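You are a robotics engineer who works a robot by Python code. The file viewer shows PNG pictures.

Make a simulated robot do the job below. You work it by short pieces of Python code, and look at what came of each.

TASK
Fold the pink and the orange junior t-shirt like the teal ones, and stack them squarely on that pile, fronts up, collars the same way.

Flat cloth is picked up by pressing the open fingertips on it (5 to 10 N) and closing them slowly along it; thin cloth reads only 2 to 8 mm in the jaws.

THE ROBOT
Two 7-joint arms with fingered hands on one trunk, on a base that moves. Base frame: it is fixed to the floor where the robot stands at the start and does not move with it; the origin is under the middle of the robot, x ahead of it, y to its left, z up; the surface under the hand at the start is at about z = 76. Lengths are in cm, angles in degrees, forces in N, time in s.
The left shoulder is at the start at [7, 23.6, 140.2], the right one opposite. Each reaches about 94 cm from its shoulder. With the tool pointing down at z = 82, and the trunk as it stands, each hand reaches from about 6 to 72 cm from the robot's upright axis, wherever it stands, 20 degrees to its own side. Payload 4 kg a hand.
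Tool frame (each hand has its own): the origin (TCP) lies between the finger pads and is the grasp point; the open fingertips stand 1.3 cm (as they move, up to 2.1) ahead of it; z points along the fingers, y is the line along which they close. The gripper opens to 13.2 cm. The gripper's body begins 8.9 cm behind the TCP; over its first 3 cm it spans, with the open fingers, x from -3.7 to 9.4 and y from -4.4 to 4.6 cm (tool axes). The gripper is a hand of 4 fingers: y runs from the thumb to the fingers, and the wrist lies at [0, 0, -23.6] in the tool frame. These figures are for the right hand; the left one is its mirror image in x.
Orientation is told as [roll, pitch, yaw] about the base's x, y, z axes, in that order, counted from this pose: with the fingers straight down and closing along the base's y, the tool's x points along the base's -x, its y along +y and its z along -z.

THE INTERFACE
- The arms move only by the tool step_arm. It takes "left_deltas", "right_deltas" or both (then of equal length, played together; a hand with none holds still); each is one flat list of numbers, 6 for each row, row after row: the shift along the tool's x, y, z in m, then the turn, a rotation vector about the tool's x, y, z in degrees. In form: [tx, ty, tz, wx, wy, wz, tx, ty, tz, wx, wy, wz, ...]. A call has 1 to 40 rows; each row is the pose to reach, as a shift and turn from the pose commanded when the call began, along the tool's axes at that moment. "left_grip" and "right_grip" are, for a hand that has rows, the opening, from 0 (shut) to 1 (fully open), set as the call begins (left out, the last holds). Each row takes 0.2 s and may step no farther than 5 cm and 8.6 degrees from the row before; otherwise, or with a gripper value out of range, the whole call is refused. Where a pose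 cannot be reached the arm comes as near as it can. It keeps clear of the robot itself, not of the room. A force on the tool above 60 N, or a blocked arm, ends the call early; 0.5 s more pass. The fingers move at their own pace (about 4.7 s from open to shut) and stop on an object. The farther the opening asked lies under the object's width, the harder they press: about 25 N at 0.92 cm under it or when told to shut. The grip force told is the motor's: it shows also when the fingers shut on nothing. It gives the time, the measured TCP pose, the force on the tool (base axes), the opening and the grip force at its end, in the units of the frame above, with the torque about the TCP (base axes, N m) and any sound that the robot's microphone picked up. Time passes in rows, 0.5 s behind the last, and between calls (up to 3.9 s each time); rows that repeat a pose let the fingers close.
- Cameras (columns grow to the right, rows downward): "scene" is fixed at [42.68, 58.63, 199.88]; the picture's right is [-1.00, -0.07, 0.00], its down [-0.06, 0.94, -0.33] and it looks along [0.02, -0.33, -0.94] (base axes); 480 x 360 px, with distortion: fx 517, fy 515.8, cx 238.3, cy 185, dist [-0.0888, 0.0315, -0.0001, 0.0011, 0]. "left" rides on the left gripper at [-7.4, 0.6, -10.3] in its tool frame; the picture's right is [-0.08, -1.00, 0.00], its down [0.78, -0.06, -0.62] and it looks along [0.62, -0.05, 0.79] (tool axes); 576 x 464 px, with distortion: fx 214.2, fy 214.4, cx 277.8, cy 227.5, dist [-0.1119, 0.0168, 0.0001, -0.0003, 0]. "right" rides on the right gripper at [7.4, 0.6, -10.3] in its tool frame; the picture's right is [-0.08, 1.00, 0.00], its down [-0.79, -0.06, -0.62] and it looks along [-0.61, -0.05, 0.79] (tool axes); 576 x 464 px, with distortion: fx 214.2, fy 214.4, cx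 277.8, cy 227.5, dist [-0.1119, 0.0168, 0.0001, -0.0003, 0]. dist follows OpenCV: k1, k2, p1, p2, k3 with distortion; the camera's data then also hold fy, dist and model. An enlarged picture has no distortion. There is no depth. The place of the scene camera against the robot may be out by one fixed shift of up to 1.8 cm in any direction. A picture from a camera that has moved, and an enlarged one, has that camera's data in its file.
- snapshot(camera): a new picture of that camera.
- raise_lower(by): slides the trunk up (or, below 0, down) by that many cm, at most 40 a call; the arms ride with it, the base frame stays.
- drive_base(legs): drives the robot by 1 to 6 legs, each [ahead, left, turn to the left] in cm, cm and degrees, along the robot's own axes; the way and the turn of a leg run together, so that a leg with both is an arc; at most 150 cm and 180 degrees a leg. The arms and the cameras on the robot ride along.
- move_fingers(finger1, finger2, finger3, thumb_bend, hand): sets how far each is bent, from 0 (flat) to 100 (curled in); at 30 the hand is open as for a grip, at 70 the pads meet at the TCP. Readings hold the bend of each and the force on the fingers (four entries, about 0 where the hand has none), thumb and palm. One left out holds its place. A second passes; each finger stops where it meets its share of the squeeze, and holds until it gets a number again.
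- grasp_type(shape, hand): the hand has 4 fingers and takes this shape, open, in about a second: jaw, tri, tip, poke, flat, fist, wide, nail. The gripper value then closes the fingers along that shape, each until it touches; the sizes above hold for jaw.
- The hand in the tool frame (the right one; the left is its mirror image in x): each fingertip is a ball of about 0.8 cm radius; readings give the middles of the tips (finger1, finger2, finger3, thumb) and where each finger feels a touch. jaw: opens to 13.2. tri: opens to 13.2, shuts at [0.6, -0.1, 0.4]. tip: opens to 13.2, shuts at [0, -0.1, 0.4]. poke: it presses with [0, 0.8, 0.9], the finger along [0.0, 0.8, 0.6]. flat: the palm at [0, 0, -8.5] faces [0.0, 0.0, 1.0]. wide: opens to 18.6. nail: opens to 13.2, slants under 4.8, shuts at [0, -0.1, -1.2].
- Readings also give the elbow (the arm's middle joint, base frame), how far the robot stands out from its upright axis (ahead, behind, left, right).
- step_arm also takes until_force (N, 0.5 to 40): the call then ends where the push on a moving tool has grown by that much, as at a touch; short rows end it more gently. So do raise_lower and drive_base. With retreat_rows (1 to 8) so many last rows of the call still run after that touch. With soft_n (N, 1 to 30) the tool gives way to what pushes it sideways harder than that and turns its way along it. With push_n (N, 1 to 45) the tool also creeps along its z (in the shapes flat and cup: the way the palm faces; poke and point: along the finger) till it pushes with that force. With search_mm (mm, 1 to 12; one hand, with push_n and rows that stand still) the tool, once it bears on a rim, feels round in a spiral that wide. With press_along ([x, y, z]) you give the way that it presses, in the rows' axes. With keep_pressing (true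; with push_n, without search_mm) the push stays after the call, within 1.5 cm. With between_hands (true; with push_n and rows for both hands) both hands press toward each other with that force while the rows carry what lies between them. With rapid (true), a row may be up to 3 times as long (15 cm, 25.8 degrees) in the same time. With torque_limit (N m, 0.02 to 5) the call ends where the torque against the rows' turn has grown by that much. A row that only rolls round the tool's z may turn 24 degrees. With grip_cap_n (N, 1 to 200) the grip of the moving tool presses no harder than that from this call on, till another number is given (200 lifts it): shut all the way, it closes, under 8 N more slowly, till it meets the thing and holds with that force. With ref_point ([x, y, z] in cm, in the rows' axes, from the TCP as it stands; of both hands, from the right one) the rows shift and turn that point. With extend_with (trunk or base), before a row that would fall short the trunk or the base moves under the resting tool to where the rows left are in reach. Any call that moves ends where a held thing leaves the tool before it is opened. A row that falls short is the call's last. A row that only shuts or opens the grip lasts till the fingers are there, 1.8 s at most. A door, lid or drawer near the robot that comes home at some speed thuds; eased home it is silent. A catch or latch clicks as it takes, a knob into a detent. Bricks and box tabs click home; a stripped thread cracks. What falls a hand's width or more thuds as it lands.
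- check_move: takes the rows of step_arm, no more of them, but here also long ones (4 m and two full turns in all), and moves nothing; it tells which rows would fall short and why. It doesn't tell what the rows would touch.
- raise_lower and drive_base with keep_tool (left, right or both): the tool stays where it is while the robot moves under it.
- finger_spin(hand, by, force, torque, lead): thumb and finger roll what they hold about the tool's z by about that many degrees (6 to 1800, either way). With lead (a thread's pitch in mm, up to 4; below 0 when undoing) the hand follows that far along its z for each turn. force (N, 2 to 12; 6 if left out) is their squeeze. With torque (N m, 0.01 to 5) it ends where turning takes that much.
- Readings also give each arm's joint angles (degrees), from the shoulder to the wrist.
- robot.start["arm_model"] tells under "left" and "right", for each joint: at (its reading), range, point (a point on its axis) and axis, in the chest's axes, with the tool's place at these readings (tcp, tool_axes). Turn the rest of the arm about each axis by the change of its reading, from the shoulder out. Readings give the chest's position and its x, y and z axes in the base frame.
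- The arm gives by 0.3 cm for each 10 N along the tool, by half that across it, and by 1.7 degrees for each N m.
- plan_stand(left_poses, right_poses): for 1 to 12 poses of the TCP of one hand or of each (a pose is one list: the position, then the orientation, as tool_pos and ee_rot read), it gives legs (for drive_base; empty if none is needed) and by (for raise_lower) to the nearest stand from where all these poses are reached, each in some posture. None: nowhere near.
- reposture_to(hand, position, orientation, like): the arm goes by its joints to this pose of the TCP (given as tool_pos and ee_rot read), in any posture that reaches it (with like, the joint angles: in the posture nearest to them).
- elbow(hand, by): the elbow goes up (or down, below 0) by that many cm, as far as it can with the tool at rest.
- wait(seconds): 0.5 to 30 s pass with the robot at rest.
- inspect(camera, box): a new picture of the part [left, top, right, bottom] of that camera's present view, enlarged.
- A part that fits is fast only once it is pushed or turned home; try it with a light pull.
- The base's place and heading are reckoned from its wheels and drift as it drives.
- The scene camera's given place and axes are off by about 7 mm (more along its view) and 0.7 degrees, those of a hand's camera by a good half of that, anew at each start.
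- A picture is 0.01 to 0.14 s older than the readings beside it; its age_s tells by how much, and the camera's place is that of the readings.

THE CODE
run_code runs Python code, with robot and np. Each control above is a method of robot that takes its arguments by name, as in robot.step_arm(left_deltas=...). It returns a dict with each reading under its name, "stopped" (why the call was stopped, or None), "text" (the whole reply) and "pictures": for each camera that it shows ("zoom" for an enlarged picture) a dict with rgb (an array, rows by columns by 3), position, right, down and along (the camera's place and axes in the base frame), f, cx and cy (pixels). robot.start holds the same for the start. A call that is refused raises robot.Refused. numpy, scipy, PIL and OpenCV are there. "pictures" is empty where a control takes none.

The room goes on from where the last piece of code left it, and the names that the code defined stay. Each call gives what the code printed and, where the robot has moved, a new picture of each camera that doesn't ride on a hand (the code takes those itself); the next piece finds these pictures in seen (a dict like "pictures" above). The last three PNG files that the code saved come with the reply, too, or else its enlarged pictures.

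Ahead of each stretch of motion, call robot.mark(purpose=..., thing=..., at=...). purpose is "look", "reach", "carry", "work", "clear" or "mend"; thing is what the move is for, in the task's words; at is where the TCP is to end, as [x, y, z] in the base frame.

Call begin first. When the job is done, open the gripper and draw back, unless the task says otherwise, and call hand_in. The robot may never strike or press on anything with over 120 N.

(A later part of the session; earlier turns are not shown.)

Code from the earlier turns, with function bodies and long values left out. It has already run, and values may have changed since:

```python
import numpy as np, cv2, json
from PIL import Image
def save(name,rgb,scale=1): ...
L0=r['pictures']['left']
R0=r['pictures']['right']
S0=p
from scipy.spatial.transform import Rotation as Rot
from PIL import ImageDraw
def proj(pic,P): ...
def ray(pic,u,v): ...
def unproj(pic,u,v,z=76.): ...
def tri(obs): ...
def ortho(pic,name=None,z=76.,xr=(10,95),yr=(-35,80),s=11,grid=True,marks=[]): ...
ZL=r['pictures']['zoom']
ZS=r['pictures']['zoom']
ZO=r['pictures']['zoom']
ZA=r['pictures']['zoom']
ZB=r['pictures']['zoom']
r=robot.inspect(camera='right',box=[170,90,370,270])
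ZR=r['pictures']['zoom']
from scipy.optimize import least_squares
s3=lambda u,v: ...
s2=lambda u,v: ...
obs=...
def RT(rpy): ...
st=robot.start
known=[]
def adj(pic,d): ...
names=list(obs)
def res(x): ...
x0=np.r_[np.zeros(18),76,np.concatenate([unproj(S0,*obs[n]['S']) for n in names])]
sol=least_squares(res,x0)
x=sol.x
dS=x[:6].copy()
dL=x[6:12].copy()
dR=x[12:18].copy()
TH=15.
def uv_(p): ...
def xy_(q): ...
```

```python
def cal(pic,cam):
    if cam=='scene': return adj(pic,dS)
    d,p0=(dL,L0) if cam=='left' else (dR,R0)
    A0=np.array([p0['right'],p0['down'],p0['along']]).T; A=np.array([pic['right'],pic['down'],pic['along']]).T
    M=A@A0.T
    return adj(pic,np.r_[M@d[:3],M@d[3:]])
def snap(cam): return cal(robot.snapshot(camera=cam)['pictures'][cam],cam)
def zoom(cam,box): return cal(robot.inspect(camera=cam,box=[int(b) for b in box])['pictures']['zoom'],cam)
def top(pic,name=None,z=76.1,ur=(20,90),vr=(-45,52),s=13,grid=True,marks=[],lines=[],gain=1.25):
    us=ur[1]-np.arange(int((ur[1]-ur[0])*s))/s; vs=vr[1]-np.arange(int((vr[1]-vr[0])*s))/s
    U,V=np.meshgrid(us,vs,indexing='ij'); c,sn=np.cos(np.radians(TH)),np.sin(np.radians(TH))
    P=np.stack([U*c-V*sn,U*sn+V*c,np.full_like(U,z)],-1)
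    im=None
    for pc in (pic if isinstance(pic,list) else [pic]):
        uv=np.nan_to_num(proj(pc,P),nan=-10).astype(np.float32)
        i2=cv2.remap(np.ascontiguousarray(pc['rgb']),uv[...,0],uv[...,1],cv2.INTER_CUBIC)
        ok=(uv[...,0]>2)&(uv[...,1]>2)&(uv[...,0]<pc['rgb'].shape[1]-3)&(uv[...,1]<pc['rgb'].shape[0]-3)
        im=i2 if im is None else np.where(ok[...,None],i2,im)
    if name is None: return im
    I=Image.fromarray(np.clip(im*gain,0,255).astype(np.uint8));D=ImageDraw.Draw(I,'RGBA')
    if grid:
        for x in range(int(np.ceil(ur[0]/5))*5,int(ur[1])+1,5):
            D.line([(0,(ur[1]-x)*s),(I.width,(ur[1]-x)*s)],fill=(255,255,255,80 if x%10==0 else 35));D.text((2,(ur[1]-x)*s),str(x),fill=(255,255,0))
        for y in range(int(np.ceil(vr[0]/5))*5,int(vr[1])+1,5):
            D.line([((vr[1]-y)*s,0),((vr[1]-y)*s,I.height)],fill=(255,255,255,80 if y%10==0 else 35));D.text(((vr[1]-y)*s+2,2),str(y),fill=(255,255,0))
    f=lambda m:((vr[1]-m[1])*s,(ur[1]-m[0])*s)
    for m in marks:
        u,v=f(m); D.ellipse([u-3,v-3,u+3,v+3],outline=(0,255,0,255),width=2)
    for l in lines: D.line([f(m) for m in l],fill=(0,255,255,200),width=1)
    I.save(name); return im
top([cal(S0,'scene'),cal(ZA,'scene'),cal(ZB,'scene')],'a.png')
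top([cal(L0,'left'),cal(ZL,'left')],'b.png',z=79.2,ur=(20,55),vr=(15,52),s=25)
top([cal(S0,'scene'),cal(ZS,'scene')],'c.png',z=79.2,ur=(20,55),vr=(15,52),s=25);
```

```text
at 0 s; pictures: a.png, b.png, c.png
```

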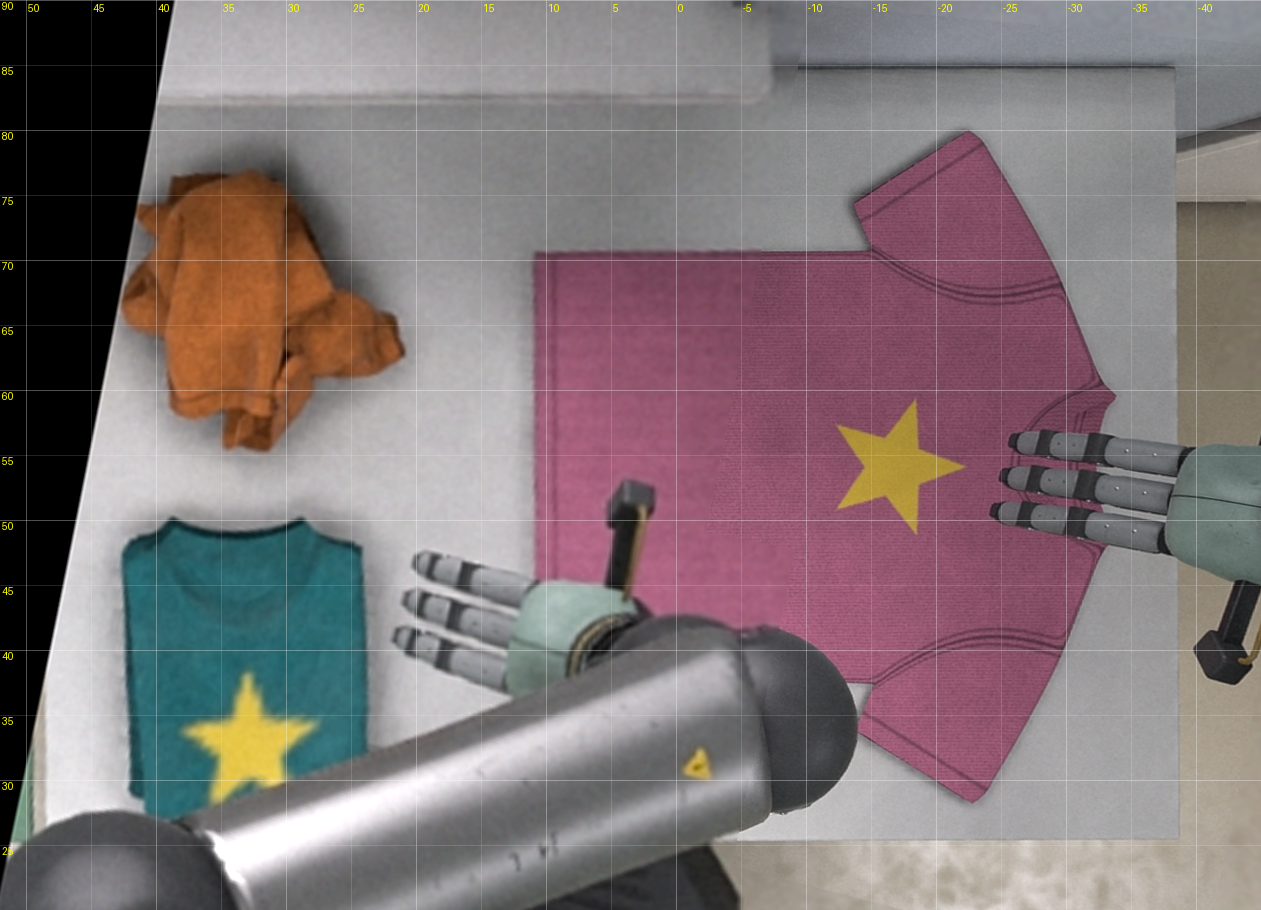

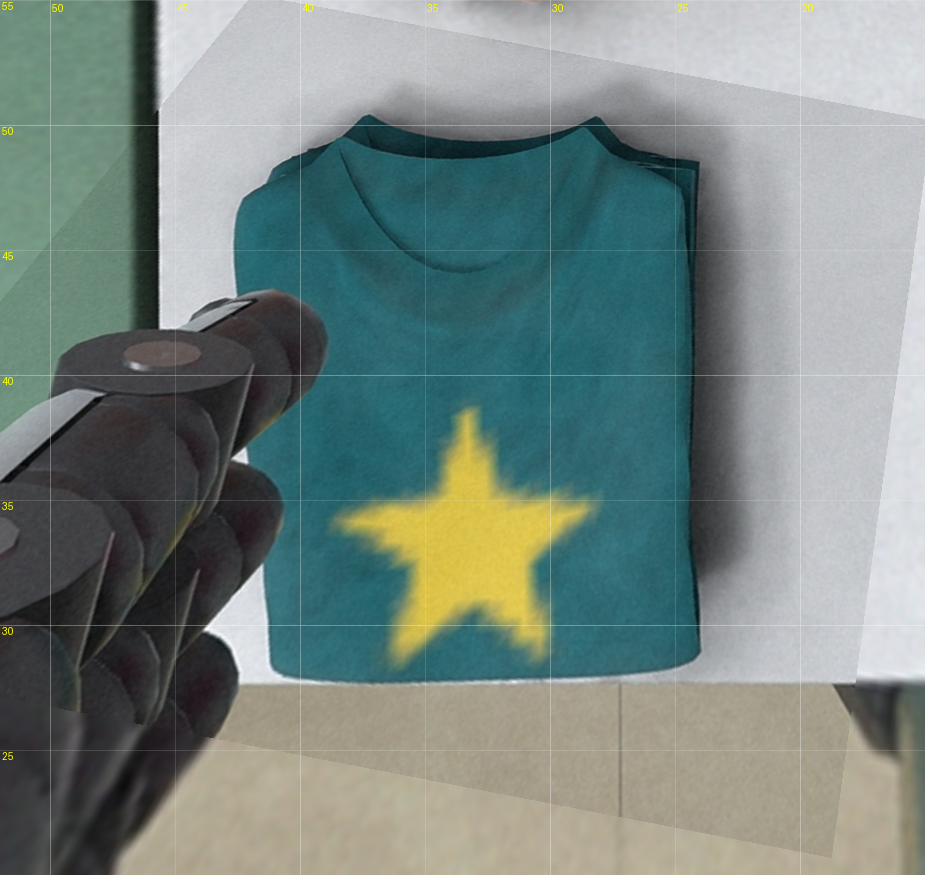

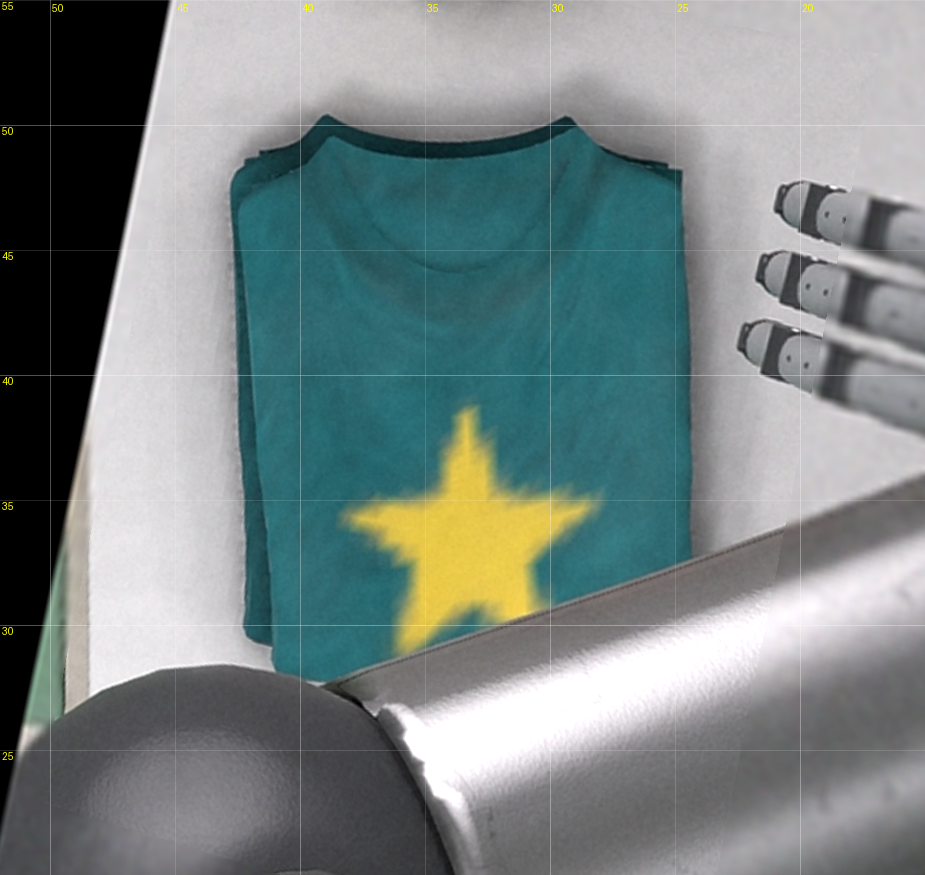

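```python
Zs=zoom('right',[440,190,576,400]); save('z1.png',Zs['rgb'],2)
Rc=cal(R0,'right');Sc=cal(S0,'scene')
o1=uv_(Sc['position']);o2=uv_(Rc['position']);print(o1,o2)
d1=uv_(ray(Sc,*s3(350,800)))
for px in [(1100,435),(1100,520),(1100,560),(1100,600),(1100,640)]:
    d2=uv_(ray(Rc,*s2(*px)))
    t=np.linalg.solve(np.array([[d1[0],-d2[0]],[d1[2],-d2[2]]]),(o2-o1)[[0,2]])
    print(px,o2+t[1]*d2, 'on wall',o2+d2*(85-o2[0])/d2[0])
AM=robot.start['arm_model']
def fk(h,q):
    m=AM[h];R=np.eye(3);t=np.zeros(3);pts=[];axs=[]
    for i in range(7):
        a=np.array(m['axis'][i]);a=a/np.linalg.norm(a);p=np.array(m['point'][i])
        pts.append(R@p+t);axs.append(R@a)
        Ri=Rot.from_rotvec(a*np.radians(q[i]-m['at'][i])).as_matrix()
        t=R@(p-Ri@p)+t;R=R@Ri
    return R@np.array(m['tcp'])+t,R@np.array(m['tool_axes']).T,np.array(pts),np.array(axs)
for h in('left','right'):
    p,R,pts,_=fk(h,AM[h]['at']);C=np.array(st['chest axes']).T
    print(C@p+st['chest position'],st[h+'_tool_pos'],C@pts[3]+st['chest position'],st[h+'_elbow'])
```

```text
[ 56.87  45.08 198.96] [ 44.97 -18.58 108.66]
(1100, 435) [81.35 24.97 79.78] on wall [85.   29.34 76.89]
(1100, 520) [79.36 14.89 89.48] on wall [85.   20.37 86.34]
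(1100, 560) [78.66 11.4  92.9 ] on wall [85.   17.04 89.93]
(1100, 600) [78.06  8.45 95.8 ] on wall [85.   14.11 93.11]
(1100, 640) [77.55  5.92 98.3 ] on wall [85.   11.52 95.94]
[ 38.15  29.36 104.13] [38.47, 29.48, 103.92] [ 25.55  52.79 144.64] [25.5, 52.77, 144.62]
[55.43 -6.85 98.41] [55.73, -6.74, 98.2] [ 23.41 -17.71 109.98] [23.38, -17.71, 109.98]
at 0 s; pictures: z1.png
```

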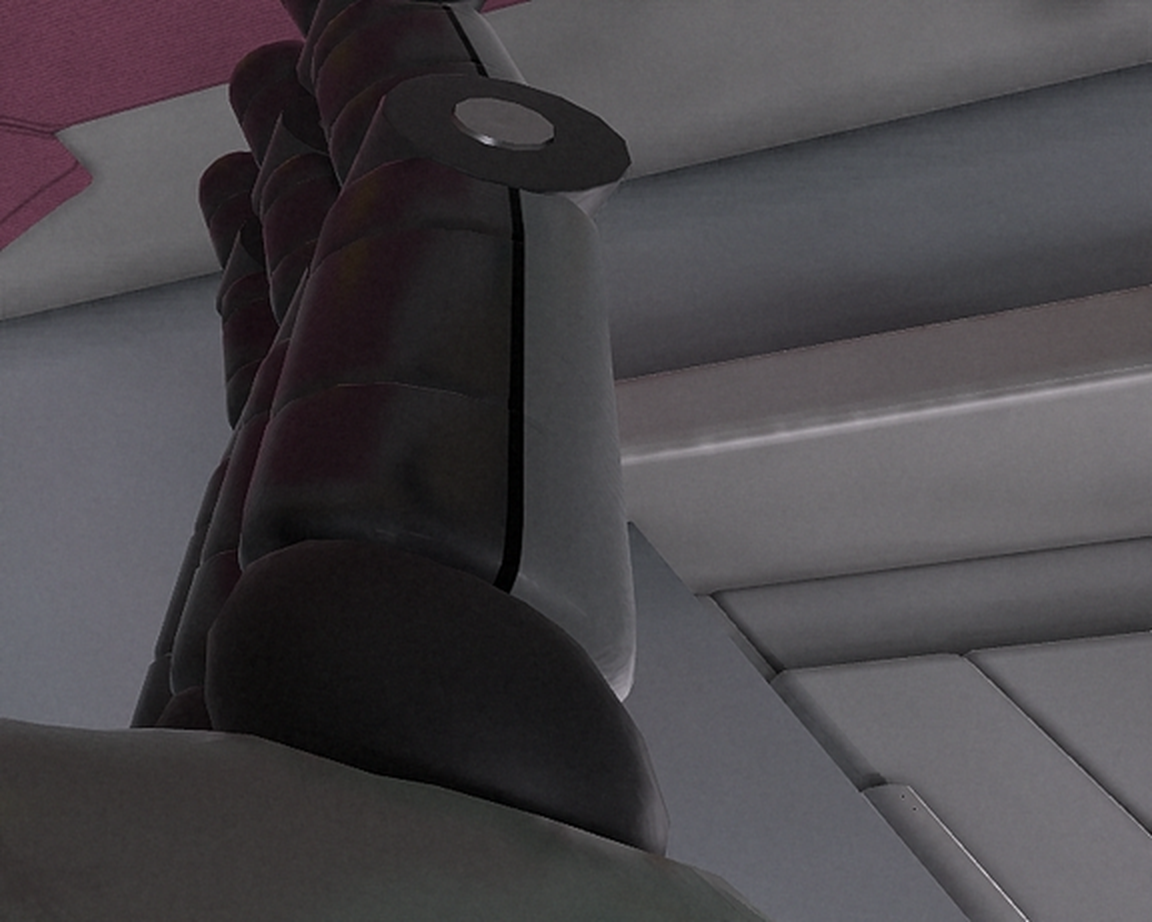

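```python
ST=dict(robot.start)
def upd(r):
    for k,v in r.items():
        if k not in('pictures','text'): ST[k]=v
    return r
def pose(h): return np.array(ST[h+'_tool_pos'],float),RT(ST[h+'_ee_rot'])
def ori(psi,tilt=0,tdir=0):
    """fingers (tool +y) toward table angle psi; finger axis leaned by tilt toward table angle tdir"""
    R=Rot.from_euler('z',TH+psi-90,degrees=True).as_matrix()@np.diag([-1,1,-1.])
    a=np.radians(TH+tdir); ax=np.array([np.sin(a),-np.cos(a),0])
    return Rot.from_rotvec(ax*np.radians(tilt)).as_matrix()@R
def W(u,v,z,psi,tilt=0,tdir=0): return (xy_([u,v,z]),ori(psi,tilt,tdir))
def ikall(h,P,R,dz=0,head=None,base=None,n=40,seed=0):
    C=np.array(ST['chest axes']).T; c=np.array(ST['chest position'],float)+[0,0,dz]
    if head is not None: C=Rot.from_euler('z',head,degrees=True).as_matrix()
    if base is not None: c[:2]=base
    Pl=C.T@(P-c);Rl=C.T@R; rg=np.array(AM[h]['range']);rs=np.random.RandomState(seed);out=[]
    for k in range(n):
        q=rg[:,0]+(rg[:,1]-rg[:,0])*(.15+.7*rs.rand(7))
        for it in range(60):
            p,Rr,pts,ax=fk(h,q);e=np.r_[Pl-p,20*Rot.from_matrix(Rl@Rr.T).as_rotvec()]
            if np.linalg.norm(e)<.05: break
            J=np.vstack([np.cross(ax,p-pts).T,20*ax.T])
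            dq=J.T@np.linalg.solve(J@J.T+4*np.eye(6),e);dq*=min(1,.5/np.abs(dq).max())
            q=np.clip(q+np.degrees(dq),rg[:,0],rg[:,1])
        if np.linalg.norm(e)<.05: out.append((q,C@pts[3]+c))
    out.sort(key=lambda t:t[1][2]);return out
print(ori(0,30,0)[:,2])
for h,w in(('right',W(63,-28.7,77.5,0)),('right',W(63,-28.7,77.5,180)),('left',W(63,8.5,77.5,180)),('left',W(63,8.5,77.5,0))):
    o=ikall(h,*w,dz=-16,n=25);print(h,len(o))
    for q,e in o[::4]: print('  ',q.round(0),e.round(0))
for z in(20,25,30,35): print(z,[unproj(Sc,*s3(*p),z).round(0) for p in[(985,435),(1025,408),(1190,415),(1228,450)]])
```

```text
[ 0.48  0.13 -0.87]
right 13
   [ 44.  -7.  -7.  50.  -6. -94.   1.] [ 33. -19. 102.]
   [ 48. -12. -11.  42.  41. -91. -40.] [ 34. -16. 104.]
   [ 58.  -2. -12.  28. -60. -79.  53.] [ 38. -22. 108.]
   [  80.   -8. -128.   19.  -66.   30.  111.] [ 40. -17. 116.]
right 19
   [ 44.  -8.  -9.  50.   5. -94. 172.] [ 33. -18. 102.]
   [ 49. -12. -11.  40.  44. -90. 137.] [ 34. -16. 104.]
   [  79.   -8. -128.   16.  -66.   31.  -70.] [ 40. -16. 116.]
   [  73.   -5.  -39.    2.  -65.  -50. -118.] [ 41. -18. 116.]
   [ 89. -18. 145.  40.  45.  38.  36.] [ 40. -14. 121.]
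left 15
   [  25.    6.  -11.   82.   32. -109.  172.] [24. 26. 94.]
   [ 66.  33. -74.  69. -84. -19. -43.] [ 35.  40. 112.]
   [ 66.  33. -74.  69. -84. -19. -43.] [ 35.  40. 112.]
   [102. -19. 147.  81.  38.  18.  40.] [ 40.  14. 129.]
left 9
   [  23.   -1.    4.   84.   -7. -107.   19.] [24. 23. 93.]
   [  28.   -7.   20.   79.  -49. -110.   47.] [26. 20. 95.]
   [ 66.  33. -74.  69. -84. -19. 137.] [ 35.  40. 112.]
20 [array([ 16., -21.,  20.]), array([ 11., -25.,  20.]), array([-10., -26.,  20.]), array([-15., -21.,  20.])]
25 [array([ 17., -19.,  25.]), array([ 12., -23.,  25.]), array([ -9., -24.,  25.]), array([-13., -19.,  25.])]
30 [array([ 17., -17.,  30.]), array([ 13., -21.,  30.]), array([ -7., -21.,  30.]), array([-12., -17.,  30.])]
35 [array([ 18., -15.,  35.]), array([ 13., -18.,  35.]), array([ -6., -19.,  35.]), array([-10., -15.,  35.])]
at 0 s; pictures: none, as the robot has not moved
```

```python
from scipy.interpolate import PchipInterpolator, CubicSpline
def rows_from(h,poses,ref=None):
    P0,R0_=ref if ref is not None else pose(h); out=[]
    for P,R in poses:
        out+=list(R0_.T@(P-P0)/100)+list(np.degrees(Rot.from_matrix(R0_.T@R).as_rotvec()))
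    return [float(round(x,5)) for x in out]
def dense(wps,n=400):
    """smooth curve through waypoints (P,R), equal parameter steps"""
    k=len(wps);t=np.arange(k);tt=np.linspace(0,k-1,n)
    P=PchipInterpolator(t,np.array([w[0] for w in wps]))(tt)
    Q=Rot.from_matrix(np.array([w[1] for w in wps])).as_quat()
    for i in range(1,k):
        if Q[i]@Q[i-1]<0: Q[i]*=-1
    return P,Rot.from_quat(PchipInterpolator(t,Q)(tt))
def plan(way,step=3.5,rot=7.5,ease=2,start=None):
    """way: {hand:[waypoints]} same count for both hands; gives {hand:[poses]} with eased ends"""
    D={h:dense([(start[h] if start else pose(h))]+w) for h,w in way.items()}
    c=np.max([np.maximum(np.linalg.norm(np.diff(P,axis=0),axis=1)/step,np.degrees((R[:-1].inv()*R[1:]).magnitude())/rot) for P,R in D.values()],0)
    s=np.r_[0,np.cumsum(c+1e-9)];L=s[-1]
    n=max(1,int(np.ceil(L)))
    while True:
        v=np.array([min(1,(i+1)/(ease+1),(n-i)/(ease+1)) for i in range(n)])
        if v.sum()>=L: break
        n+=1
    si=np.cumsum(v)/v.sum()*L; idx=np.interp(si,s,np.arange(len(s)));out={}
    for h,(P,R) in D.items():
        o=[]
        for x in idx:
            i=min(int(x),len(P)-2);f=x-i
            o.append((P[i]*(1-f)+P[i+1]*f,(R[i]*Rot.from_rotvec(f*(R[i].inv()*R[i+1]).as_rotvec())).as_matrix()))
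        out[h]=o
    return out
def brief(r=None):
    for h in('left','right'):
        P,R=pose(h); y=uv_(R[:,1]); 
        print(h,'uvz',uv_(P),'psi %.0f'%np.degrees(np.arctan2(y[1],y[0])),'z-axis',uv_(R[:,2]),'F',ST[h+'_contact_force'],'w',ST[h+'_grip_width'],'gf',ST[h+'_finger_force'],'ff',ST[h+'_finger forces'],'\n    q',ST[h+'_joint angles'],'elb',uv_(ST[h+'_elbow']).round(0))
    print('t',ST['time_s'],'stopped',ST['stopped'],'base',ST['robot x, y, heading'],'chest z',ST['chest position'][2])
def run(pl,grip={},hold=0,**kw):
    a={h+'_deltas':rows_from(h,p+[p[-1]]*hold) for h,p in pl.items()}
    a.update({h+'_grip':g for h,g in grip.items()})
    r=upd(robot.step_arm(**a,**kw)); return r
def chk(pl,dz=0):
    a={h+'_deltas':rows_from(h,[(P-[0,0,dz],R) for P,R in p]) for h,p in pl.items()}
    r=robot.check_move(**a); print(r['text']); return r
way=dict(left=[W(56,12,84,140),W(63,8.7,79.5,180)],right=[W(60,-26,83,25),W(63,-28.9,79.5,0)])
a=np.array([.5,.866]);n=np.array([.866,-.5]);c=np.array([47.,-5])
eL=c-8.9*n+20.1*a;eR=c-8.9*n-17.5*a;print(eL,eR,eL+28*n,eR+37*n)
full=dict(left=way['left']+[W(63,8.7,78,180),W(65,8,95,178,20,-3),W(*(eL+28*n),112,164,45,-16),W(*(eL+26*n),103,150,45,-30),W(*(eL+13*n),90,150,40,-30),W(*eL,78.5,150,35,-30)],
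          right=way['right']+[W(63,-28.9,78,0),W(63,-29.5,95,-2,20,-3),W(*(eR+37*n),112,-16,45,-16),W(*(eR+26*n),103,-30,45,-30),W(*(eR+13*n),90,-30,40,-30),W(*eR,78.5,-30,35,-30)])
for dz in(-10,-14,-18):
    print(dz);r=chk(full,dz)
print(r.keys())
```

```text
[49.34 16.86] [ 30.54 -15.7 ] [73.59  2.86] [ 62.58 -34.2 ]
-10
every row is in reach
left fingertips at the last pose, as now bent (base frame): [[38.2, 32.7, 83.9], [37.6, 30.4, 83.9], [37.0, 28.2, 83.9], [49.4, 27.3, 92.6]]
right fingertips at the last pose, as now bent (base frame): [[40.2, -6.8, 92.4], [39.6, -9.0, 92.4], [39.0, -11.2, 92.4], [27.8, -5.8, 83.9]]
-14
every row is in reach
left fingertips at the last pose, as now bent (base frame): [[38.2, 32.7, 88.0], [37.6, 30.4, 87.9], [37.0, 28.2, 87.9], [49.4, 27.3, 96.6]]
right fingertips at the last pose, as now bent (base frame): [[40.2, -6.8, 96.4], [39.6, -9.0, 96.4], [39.0, -11.2, 96.4], [27.8, -5.8, 87.9]]
-18
every row is in reach
left fingertips at the last pose, as now bent (base frame): [[38.2, 32.7, 91.9], [37.6, 30.4, 91.9], [37.0, 28.2, 91.9], [49.4, 27.3, 100.6]]
right fingertips at the last pose, as now bent (base frame): [[40.2, -6.8, 100.4], [39.6, -9.0, 100.4], [39.0, -11.3, 100.4], [27.7, -5.9, 91.9]]
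dict_keys(['stopped', 'text', 'every row is in reach', 'left fingertips at the last pose, as now bent (base frame)', 'right fingertips at the last pose, as now bent (base frame)', 'pictures'])
at 0 s; pictures: scene
```

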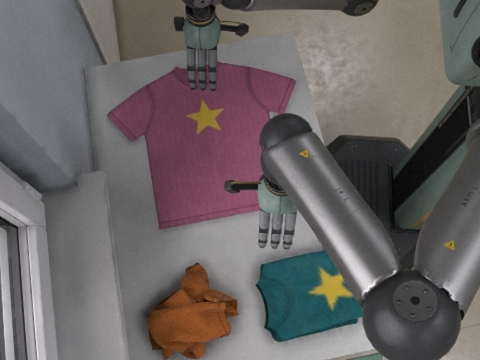

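```python
robot.mark(purpose='reach',thing='pink t-shirt',at=list(xy_([63,-28.9,79.3])))
upd(robot.raise_lower(by=-12)); brief()
way=dict(left=[W(55,12.5,85,135),W(63,8.6,79.3,180)],right=[W(59,-26,83,30),W(63,-28.9,79.3,0)])
pl=plan(way);print(len(pl['left']))
r=run(pl,grip=dict(left=.42,right=.42));brief();print(ST['left_fingertips'],ST['right_fingertips'],ST['left_bend'],r['pictures'].keys())
L=snap('left');R_=snap('right');save('l.png',L['rgb'],1.5);save('r.png',R_['rgb'],1.5)
```

```text
left uvz [44.78 18.47 92.03] psi 75 z-axis [-0.01 -0.   -1.  ] F [-0.1, -0.2, -0.1] w 13.18 gf 0.0 ff [0.0, 0.0, 0.0, 0.0, 0.0, 0.0] 
    q [108.5, 61.3, -122.9, 130.4, -71.8, -3.6, -114.1] elb [ 38.  44. 133.]
right uvz [ 52.06 -20.91  86.28] psi 75 z-axis [-0.01 -0.   -1.  ] F [-0.1, 0.2, -0.2] w 13.18 gf 0.0 ff [0.0, 0.0, 0.1, 0.0, 0.0, 0.0] 
    q [23.6, -8.2, -16.9, 89.7, -1.4, -114.8, -70.0] elb [ 18. -23.  98.]
t 2.0 stopped None base [0.14, 0.09, 0.2] chest z 128.22
17
left uvz [62.85  8.58 79.28] psi 180 z-axis [ 0.  0. -1.] F [-0.3, 0.1, 0.1] w 5.56 gf 0.0 ff [0.0, 0.0, 0.1, 0.0, 0.1, 0.0] 
    q [82.6, 32.2, -110.9, 74.6, -64.3, 0.0, -31.3] elb [ 47.  29. 123.]
right uvz [ 62.9  -28.99  79.36] psi 0 z-axis [ 0. -0. -1.] F [-0.1, 0.1, -0.2] w 5.51 gf 0.0 ff [0.1, 0.1, 0.1, 0.0, 0.1, 0.1] 
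    q [43.7, -9.6, -10.4, 46.6, 24.5, -90.8, -25.4] elb [ 27. -25. 106.]
t 6.6 stopped None base [0.14, 0.09, 0.2] chest z 128.29
[[-2.29, 3.62, 0.42], [0.0, 3.58, 0.5], [2.25, 3.61, 0.45], [-0.13, -3.79, 0.43]] [[2.36, 3.53, 0.53], [0.02, 3.52, 0.53], [-2.34, 3.59, 0.46], [-0.01, -3.73, 0.3]] [53.0, 53.0, 53.0, 53.0] dict_keys([])
at 7 s; pictures: scene, l.png, r.png
```

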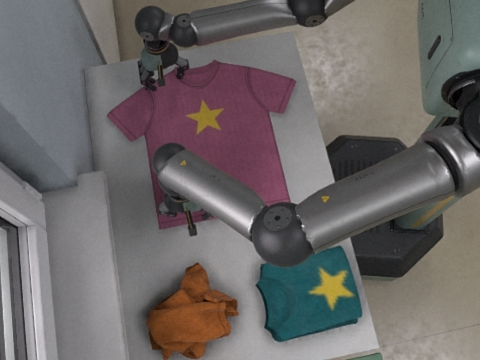

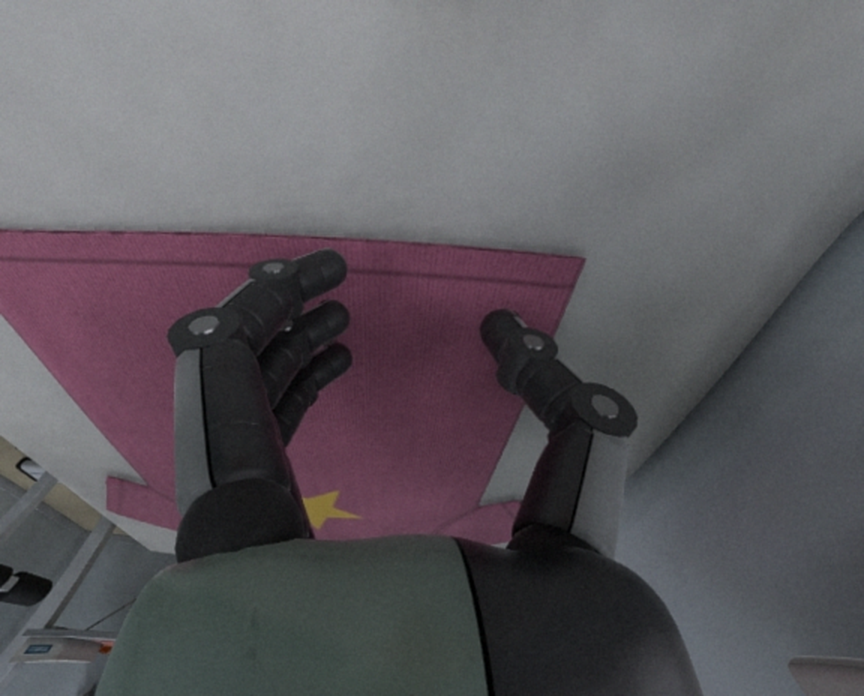

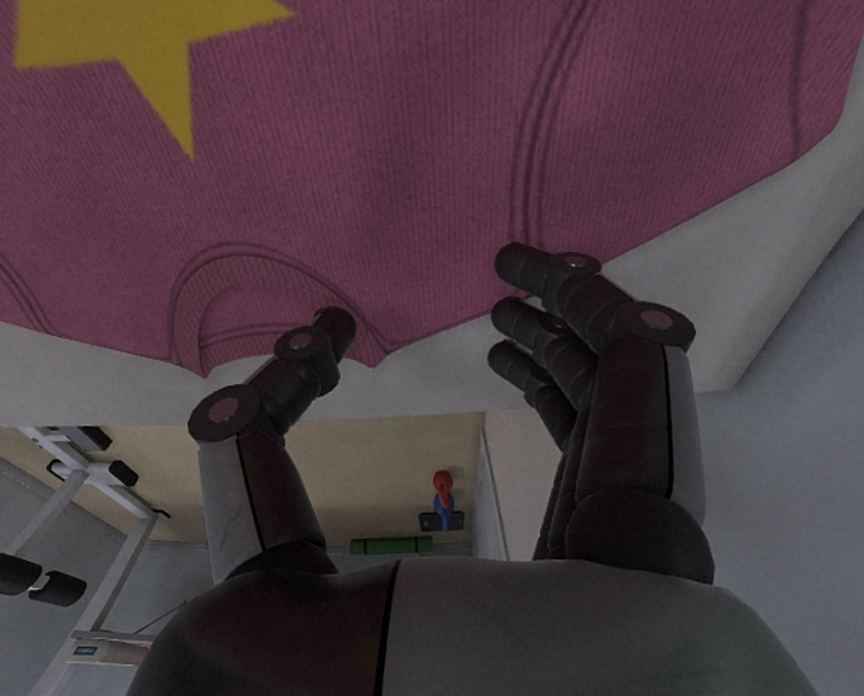

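```python
def tips(h):
    P,R=pose(h); return [uv_(P+R@np.array(t)) for t in ST[h+'_fingertips']]
top(L,'l.png',ur=(48,76),vr=(-5,20),s=25,marks=tips('left'))
top(R_,'r.png',ur=(45,82),vr=(-38,-10),s=25,marks=tips('right'),gain=1.8)
S=snap('scene');top(S,'s.png',marks=tips('left')+tips('right'));
```

```text
at 7 s; pictures: l.png, r.png, s.png
```

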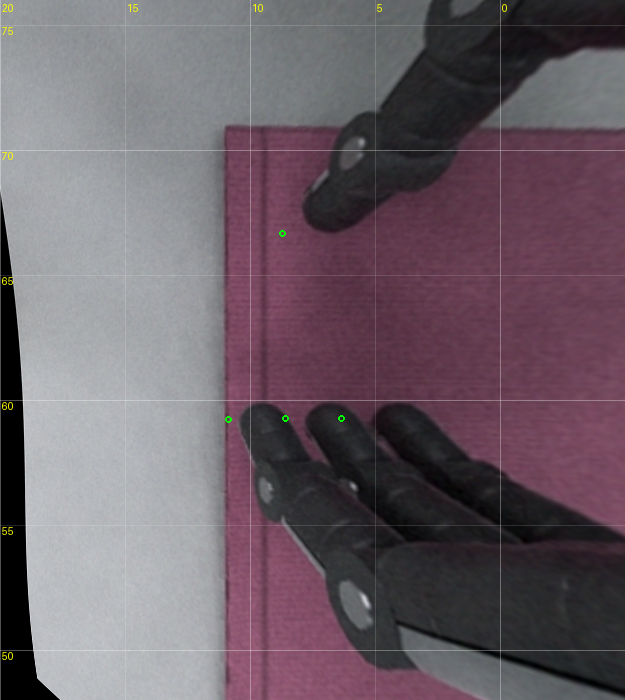

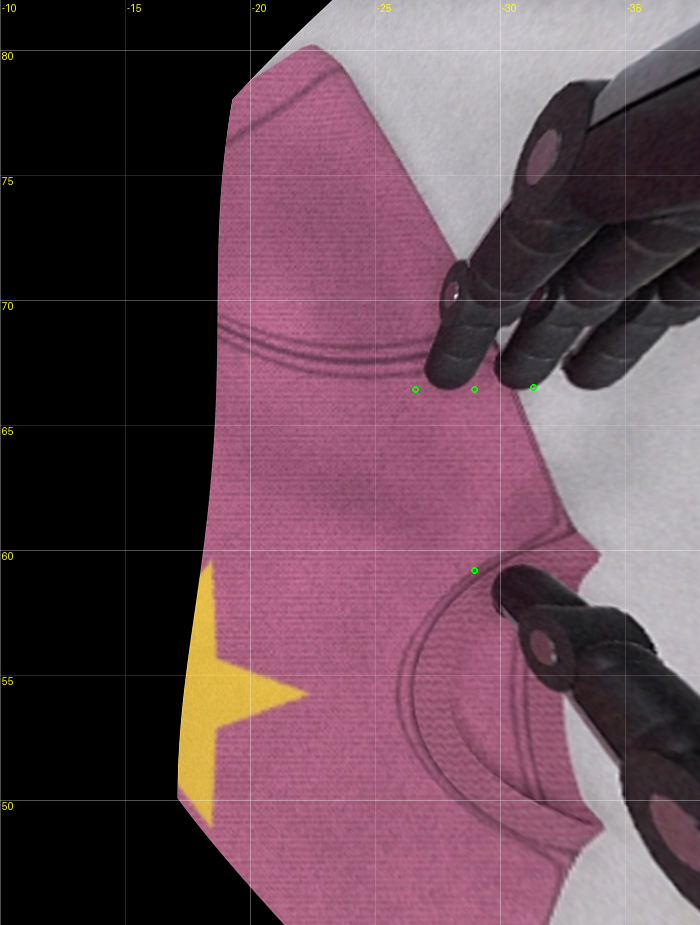

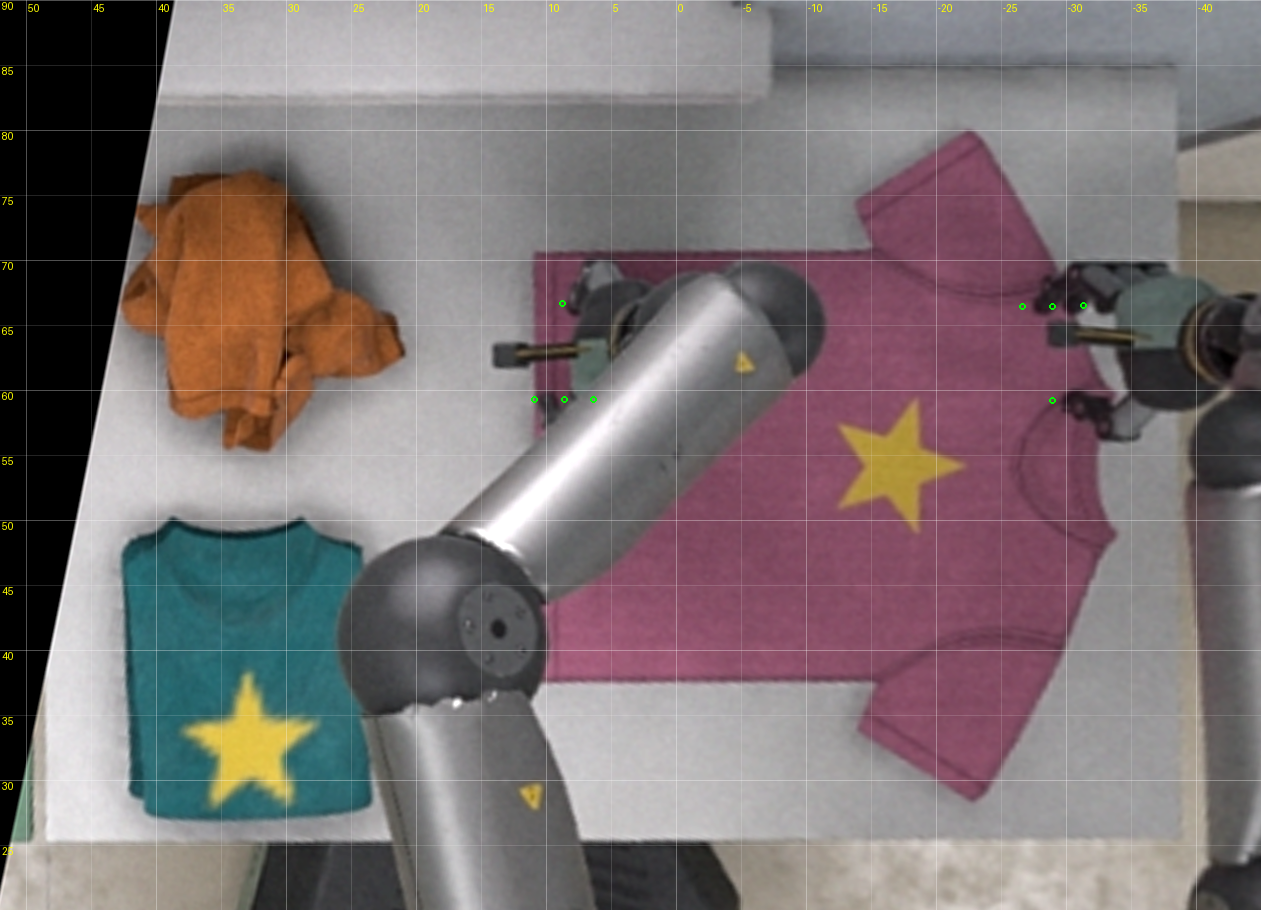

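```python
robot.mark(purpose='reach',thing='pink t-shirt',at=list(xy_([63.3,-28.4,77.2])))
pl=dict(left=[W(63.2,8.5,78.4,180),W(63.3,8.4,77.9,180)],right=[W(63.2,-28.6,78.4,0),W(63.3,-28.4,77.9,0)])
r=run(pl,hold=6,push_n=7);print(r['text'])
L=snap('left');R_=snap('right');save('l.png',L['rgb'],1.5);save('r.png',R_['rgb'],1.5)
```

```text
time_s: 8.6
left_tool_pos: [59.0, 24.49, 77.42]
left_ee_rot: [0.4, -0.1, 104.9]
left_contact_force: [0.7, 1.0, 8.3]
left_mean force: [0.24, 0.88, 7.0]
left_moment: [-0.04, 0.31, -0.03]
left_grip_width: 5.54
left_finger_force: 0.0
left_shape: jaw
left_bend: [53.0, 53.0, 53.0, 53.0]
left_finger forces: [0.0, 0.0, 0.1, 0.0, 0.0, 0.0]
left_fingertips: [[-2.29, 3.62, 0.42], [0.0, 3.58, 0.5], [2.25, 3.61, 0.45], [-0.13, -3.79, 0.43]]
left_joint angles: [80.5, 29.8, -111.5, 69.6, -62.8, 1.2, -33.4]
left_elbow: [38.02, 38.31, 122.01]
right_tool_pos: [68.56, -11.06, 77.28]
right_ee_rot: [0.2, 0.0, -75.0]
right_contact_force: [-1.0, -0.7, 7.5]
right_mean force: [-0.59, -0.36, 6.66]
right_moment: [0.01, 0.07, 0.03]
right_grip_width: 5.49
right_finger_force: 0.1
right_shape: jaw
right_bend: [53.0, 53.0, 54.0, 53.0]
right_finger forces: [0.1, 0.0, 0.1, 0.1, 0.0, 0.0]
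right_fingertips: [[2.33, 3.46, 0.64], [0.01, 3.64, 0.56], [-2.34, 3.59, 0.46], [0.03, -3.76, 0.33]]
right_joint angles: [45.8, -10.9, -8.0, 39.2, 22.4, -85.3, -24.0]
right_elbow: [33.51, -16.5, 106.79]
left joints allow a turn about the tool's z of: [150.0, -220.0]
right joints allow a turn about the tool's z of: [220.0, -210.0]
trunk travel left (down, up): [-76.1, 17.9]
robot x, y, heading: [0.14, 0.09, 0.2]
stands out: [76.0, 29.0, 46.0, 30.0]
chest position: [0.37, 0.09, 128.31]
chest axes: [[1.0, 0.0, -0.0027], [0.0, 1.0, -0.0007], [0.0027, 0.0007, 1.0]]
at 9 s; pictures: scene, l.png, r.png
```

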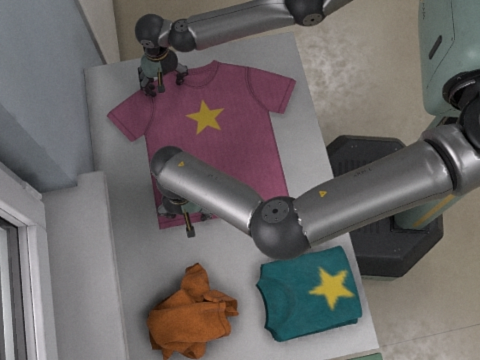

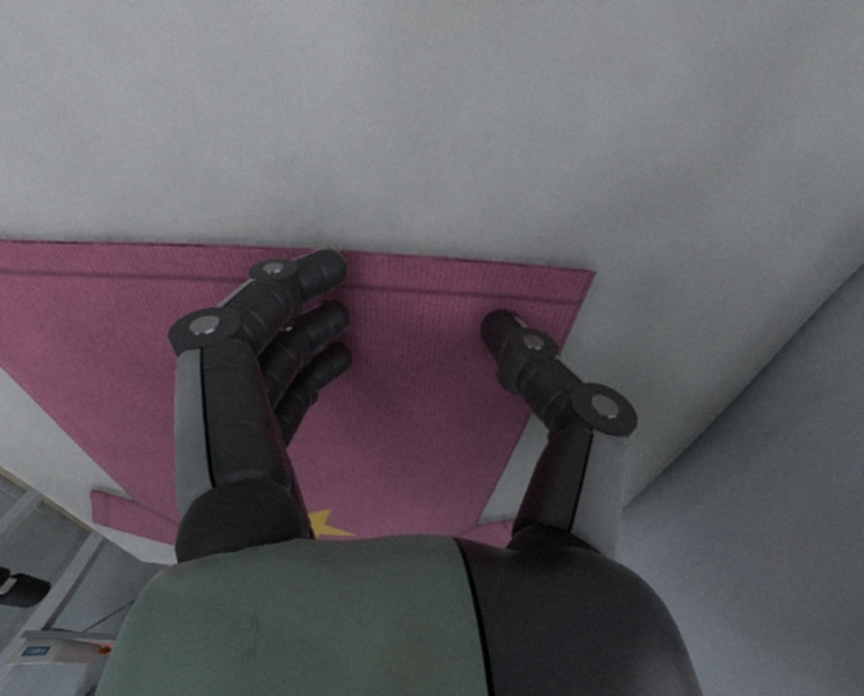

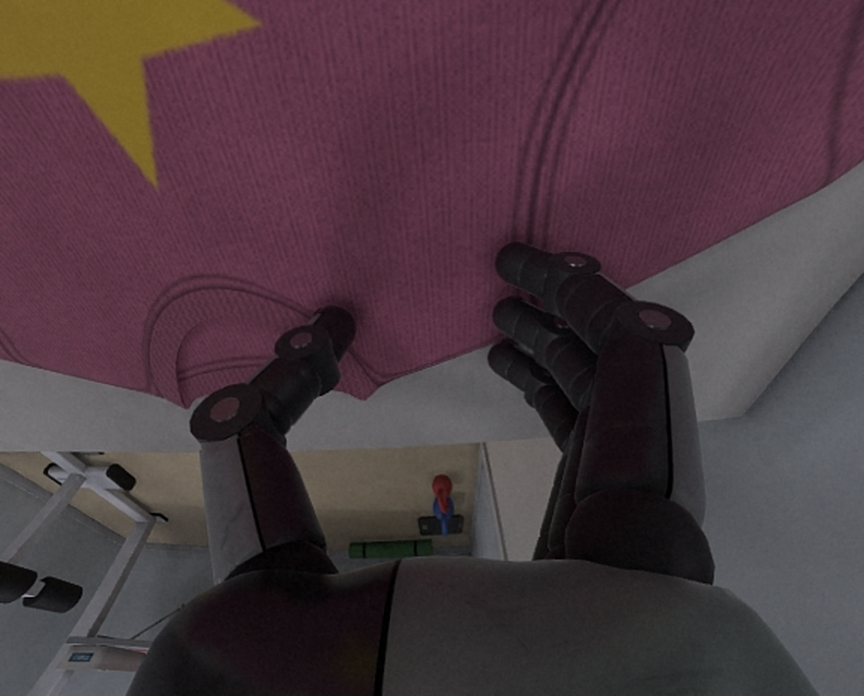

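```python
def bal(h):
    F=np.array(ST[h+'_contact_force']);M=np.array(ST[h+'_moment']);P,R=pose(h)
    rz=-.013; rx=-(M[1]-rz*F[0])/F[2]; ry=(M[0]+rz*F[1])/F[2]
    return (R.T@np.array([rx,ry,0]))[:2]*100
print(bal('left'),bal('right'))
r=upd(robot.step_arm(left_deltas=[0,0,0,-1.0,0,0]*3,right_deltas=[0]*18,push_n=7));brief();print(bal('left'),bal('right'))
```

```text
[-0.37  3.88] [ 0.44 -0.67]
left uvz [63.37  8.38 77.38] psi 180 z-axis [-0.02  0.   -1.  ] F [0.5, 0.7, 6.5] w 5.54 gf 0.1 ff [0.0, 0.0, 0.0, 0.0, 0.1, 0.0] 
    q [80.4, 29.3, -111.6, 68.4, -63.2, 2.2, -34.0] elb [ 47.  27. 122.]
right uvz [ 63.37 -28.43  77.24] psi 0 z-axis [ 0.  0. -1.] F [-1.0, -0.3, 6.5] w 5.56 gf 0.2 ff [0.0, 0.0, 0.1, 0.0, 0.0, 0.0] 
    q [45.6, -10.9, -8.0, 39.4, 22.4, -85.3, -24.0] elb [ 28. -25. 107.]
t 9.5 stopped None base [0.14, 0.09, 0.2] chest z 128.3
[-0.15  2.29] [-0.23  1.1 ]
at 10 s; pictures: scene
```

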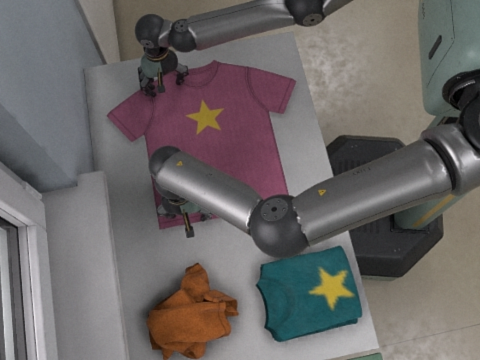

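```python
r=upd(robot.step_arm(left_deltas=[0,0,0,-.5,0,0]*11,right_deltas=[0]*66,left_grip=0,right_grip=0,push_n=7));brief();print(ST['left_fingertips'],ST['right_fingertips'],ST['left_bend'],ST['right_bend'])
L=snap('left');R_=snap('right');save('l.png',L['rgb'],1.5);save('r.png',R_['rgb'],1.5)
```

```text
left uvz [63.27  8.3  77.52] psi 180 z-axis [-0.02  0.   -1.  ] F [-1.6, -0.3, 9.8] w 0.0 gf 0.1 ff [0.0, 0.1, 0.0, 0.1, 0.0, 0.0] 
    q [80.4, 29.2, -111.5, 68.2, -63.3, 2.5, -34.1] elb [ 47.  27. 122.]
right uvz [ 63.4  -28.37  77.36] psi 0 z-axis [-0.  0. -1.] F [-0.9, 0.6, 9.8] w 0.0 gf 0.1 ff [0.1, 0.0, 0.0, 0.0, 0.0, 0.0] 
    q [46.4, -11.0, -7.6, 38.1, 22.0, -85.2, -23.7] elb [ 28. -25. 107.]
t 12.2 stopped None base [0.14, 0.09, 0.2] chest z 128.33
[[-2.36, 0.7, 0.68], [0.06, 0.9, 0.67], [2.36, 0.54, 0.56], [-0.04, -1.3, 0.45]] [[2.32, 0.75, 0.58], [0.01, 0.79, 0.54], [-2.34, 0.22, 0.65], [-0.01, -1.48, 0.41]] [70.0, 69.0, 70.0, 70.0] [70.0, 70.0, 72.0, 68.0]
at 13 s; pictures: scene, l.png, r.png
```

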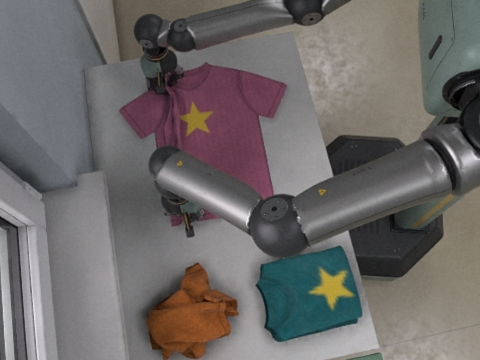

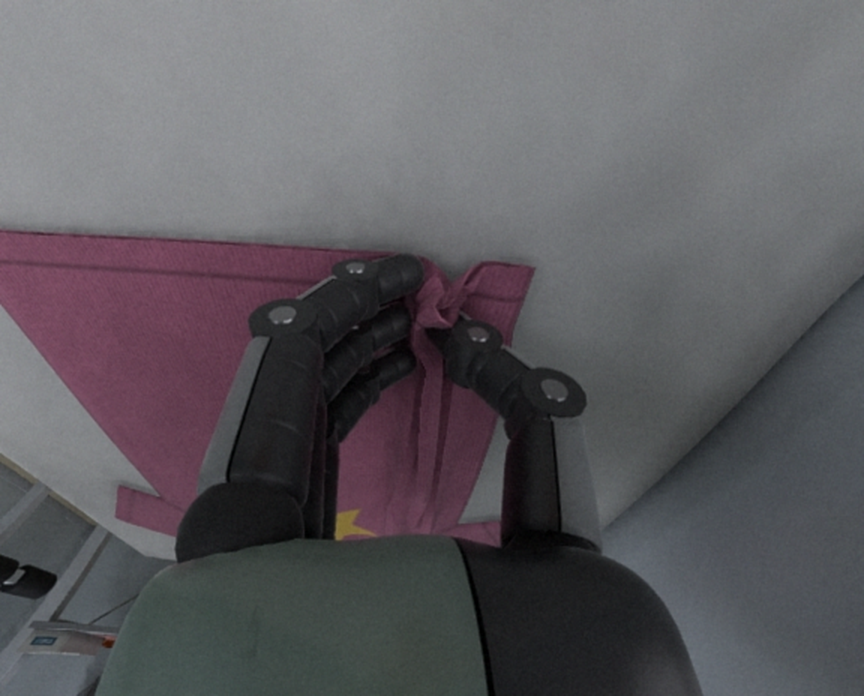

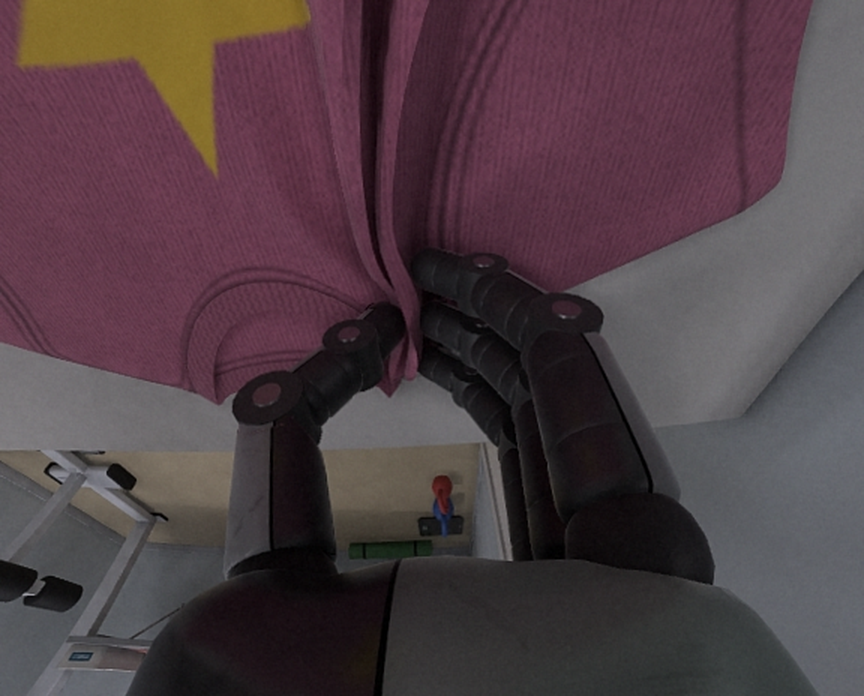

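```python
z=zoom('left',[230,140,370,250]);save('z1.png',z['rgb'],1.5)
robot.mark(purpose='work',thing='pink t-shirt',at=list(xy_([64.5,-29,95])))
way=dict(left=[W(63.4,8.4,82,180),W(65,8,95,178,20,-3)],right=[W(63.4,-28.5,82,0),W(63,-29.2,95,-2,20,-3)])
r=run(plan(way,step=2.5));brief()
L=snap('left');R_=snap('right');save('l.png',L['rgb'],1.5);save('r.png',R_['rgb'],1.5)
```

```text
left uvz [65.16  8.05 94.69] psi 178 z-axis [ 0.34 -0.02 -0.94] F [0.5, -4.2, -1.3] w 0.0 gf 24.8 ff [0.0, 0.1, 0.0, 0.1, 0.1, 0.0] 
    q [97.3, 42.8, -106.7, 101.8, -70.6, -16.2, -19.3] elb [ 45.  35. 131.]
right uvz [ 62.79 -29.04  94.6 ] psi -2 z-axis [ 0.34 -0.02 -0.94] F [-0.5, 3.4, -0.3] w 0.03 gf 25.1 ff [0.1, 0.1, 0.0, 0.0, 0.0, 0.0] 
    q [34.7, -2.7, -18.3, 87.0, 30.3, -102.3, -23.7] elb [ 23. -28. 101.]
t 15.7 stopped None base [0.14, 0.09, 0.2] chest z 128.2
at 16 s; pictures: scene, z1.png, l.png, r.png
```

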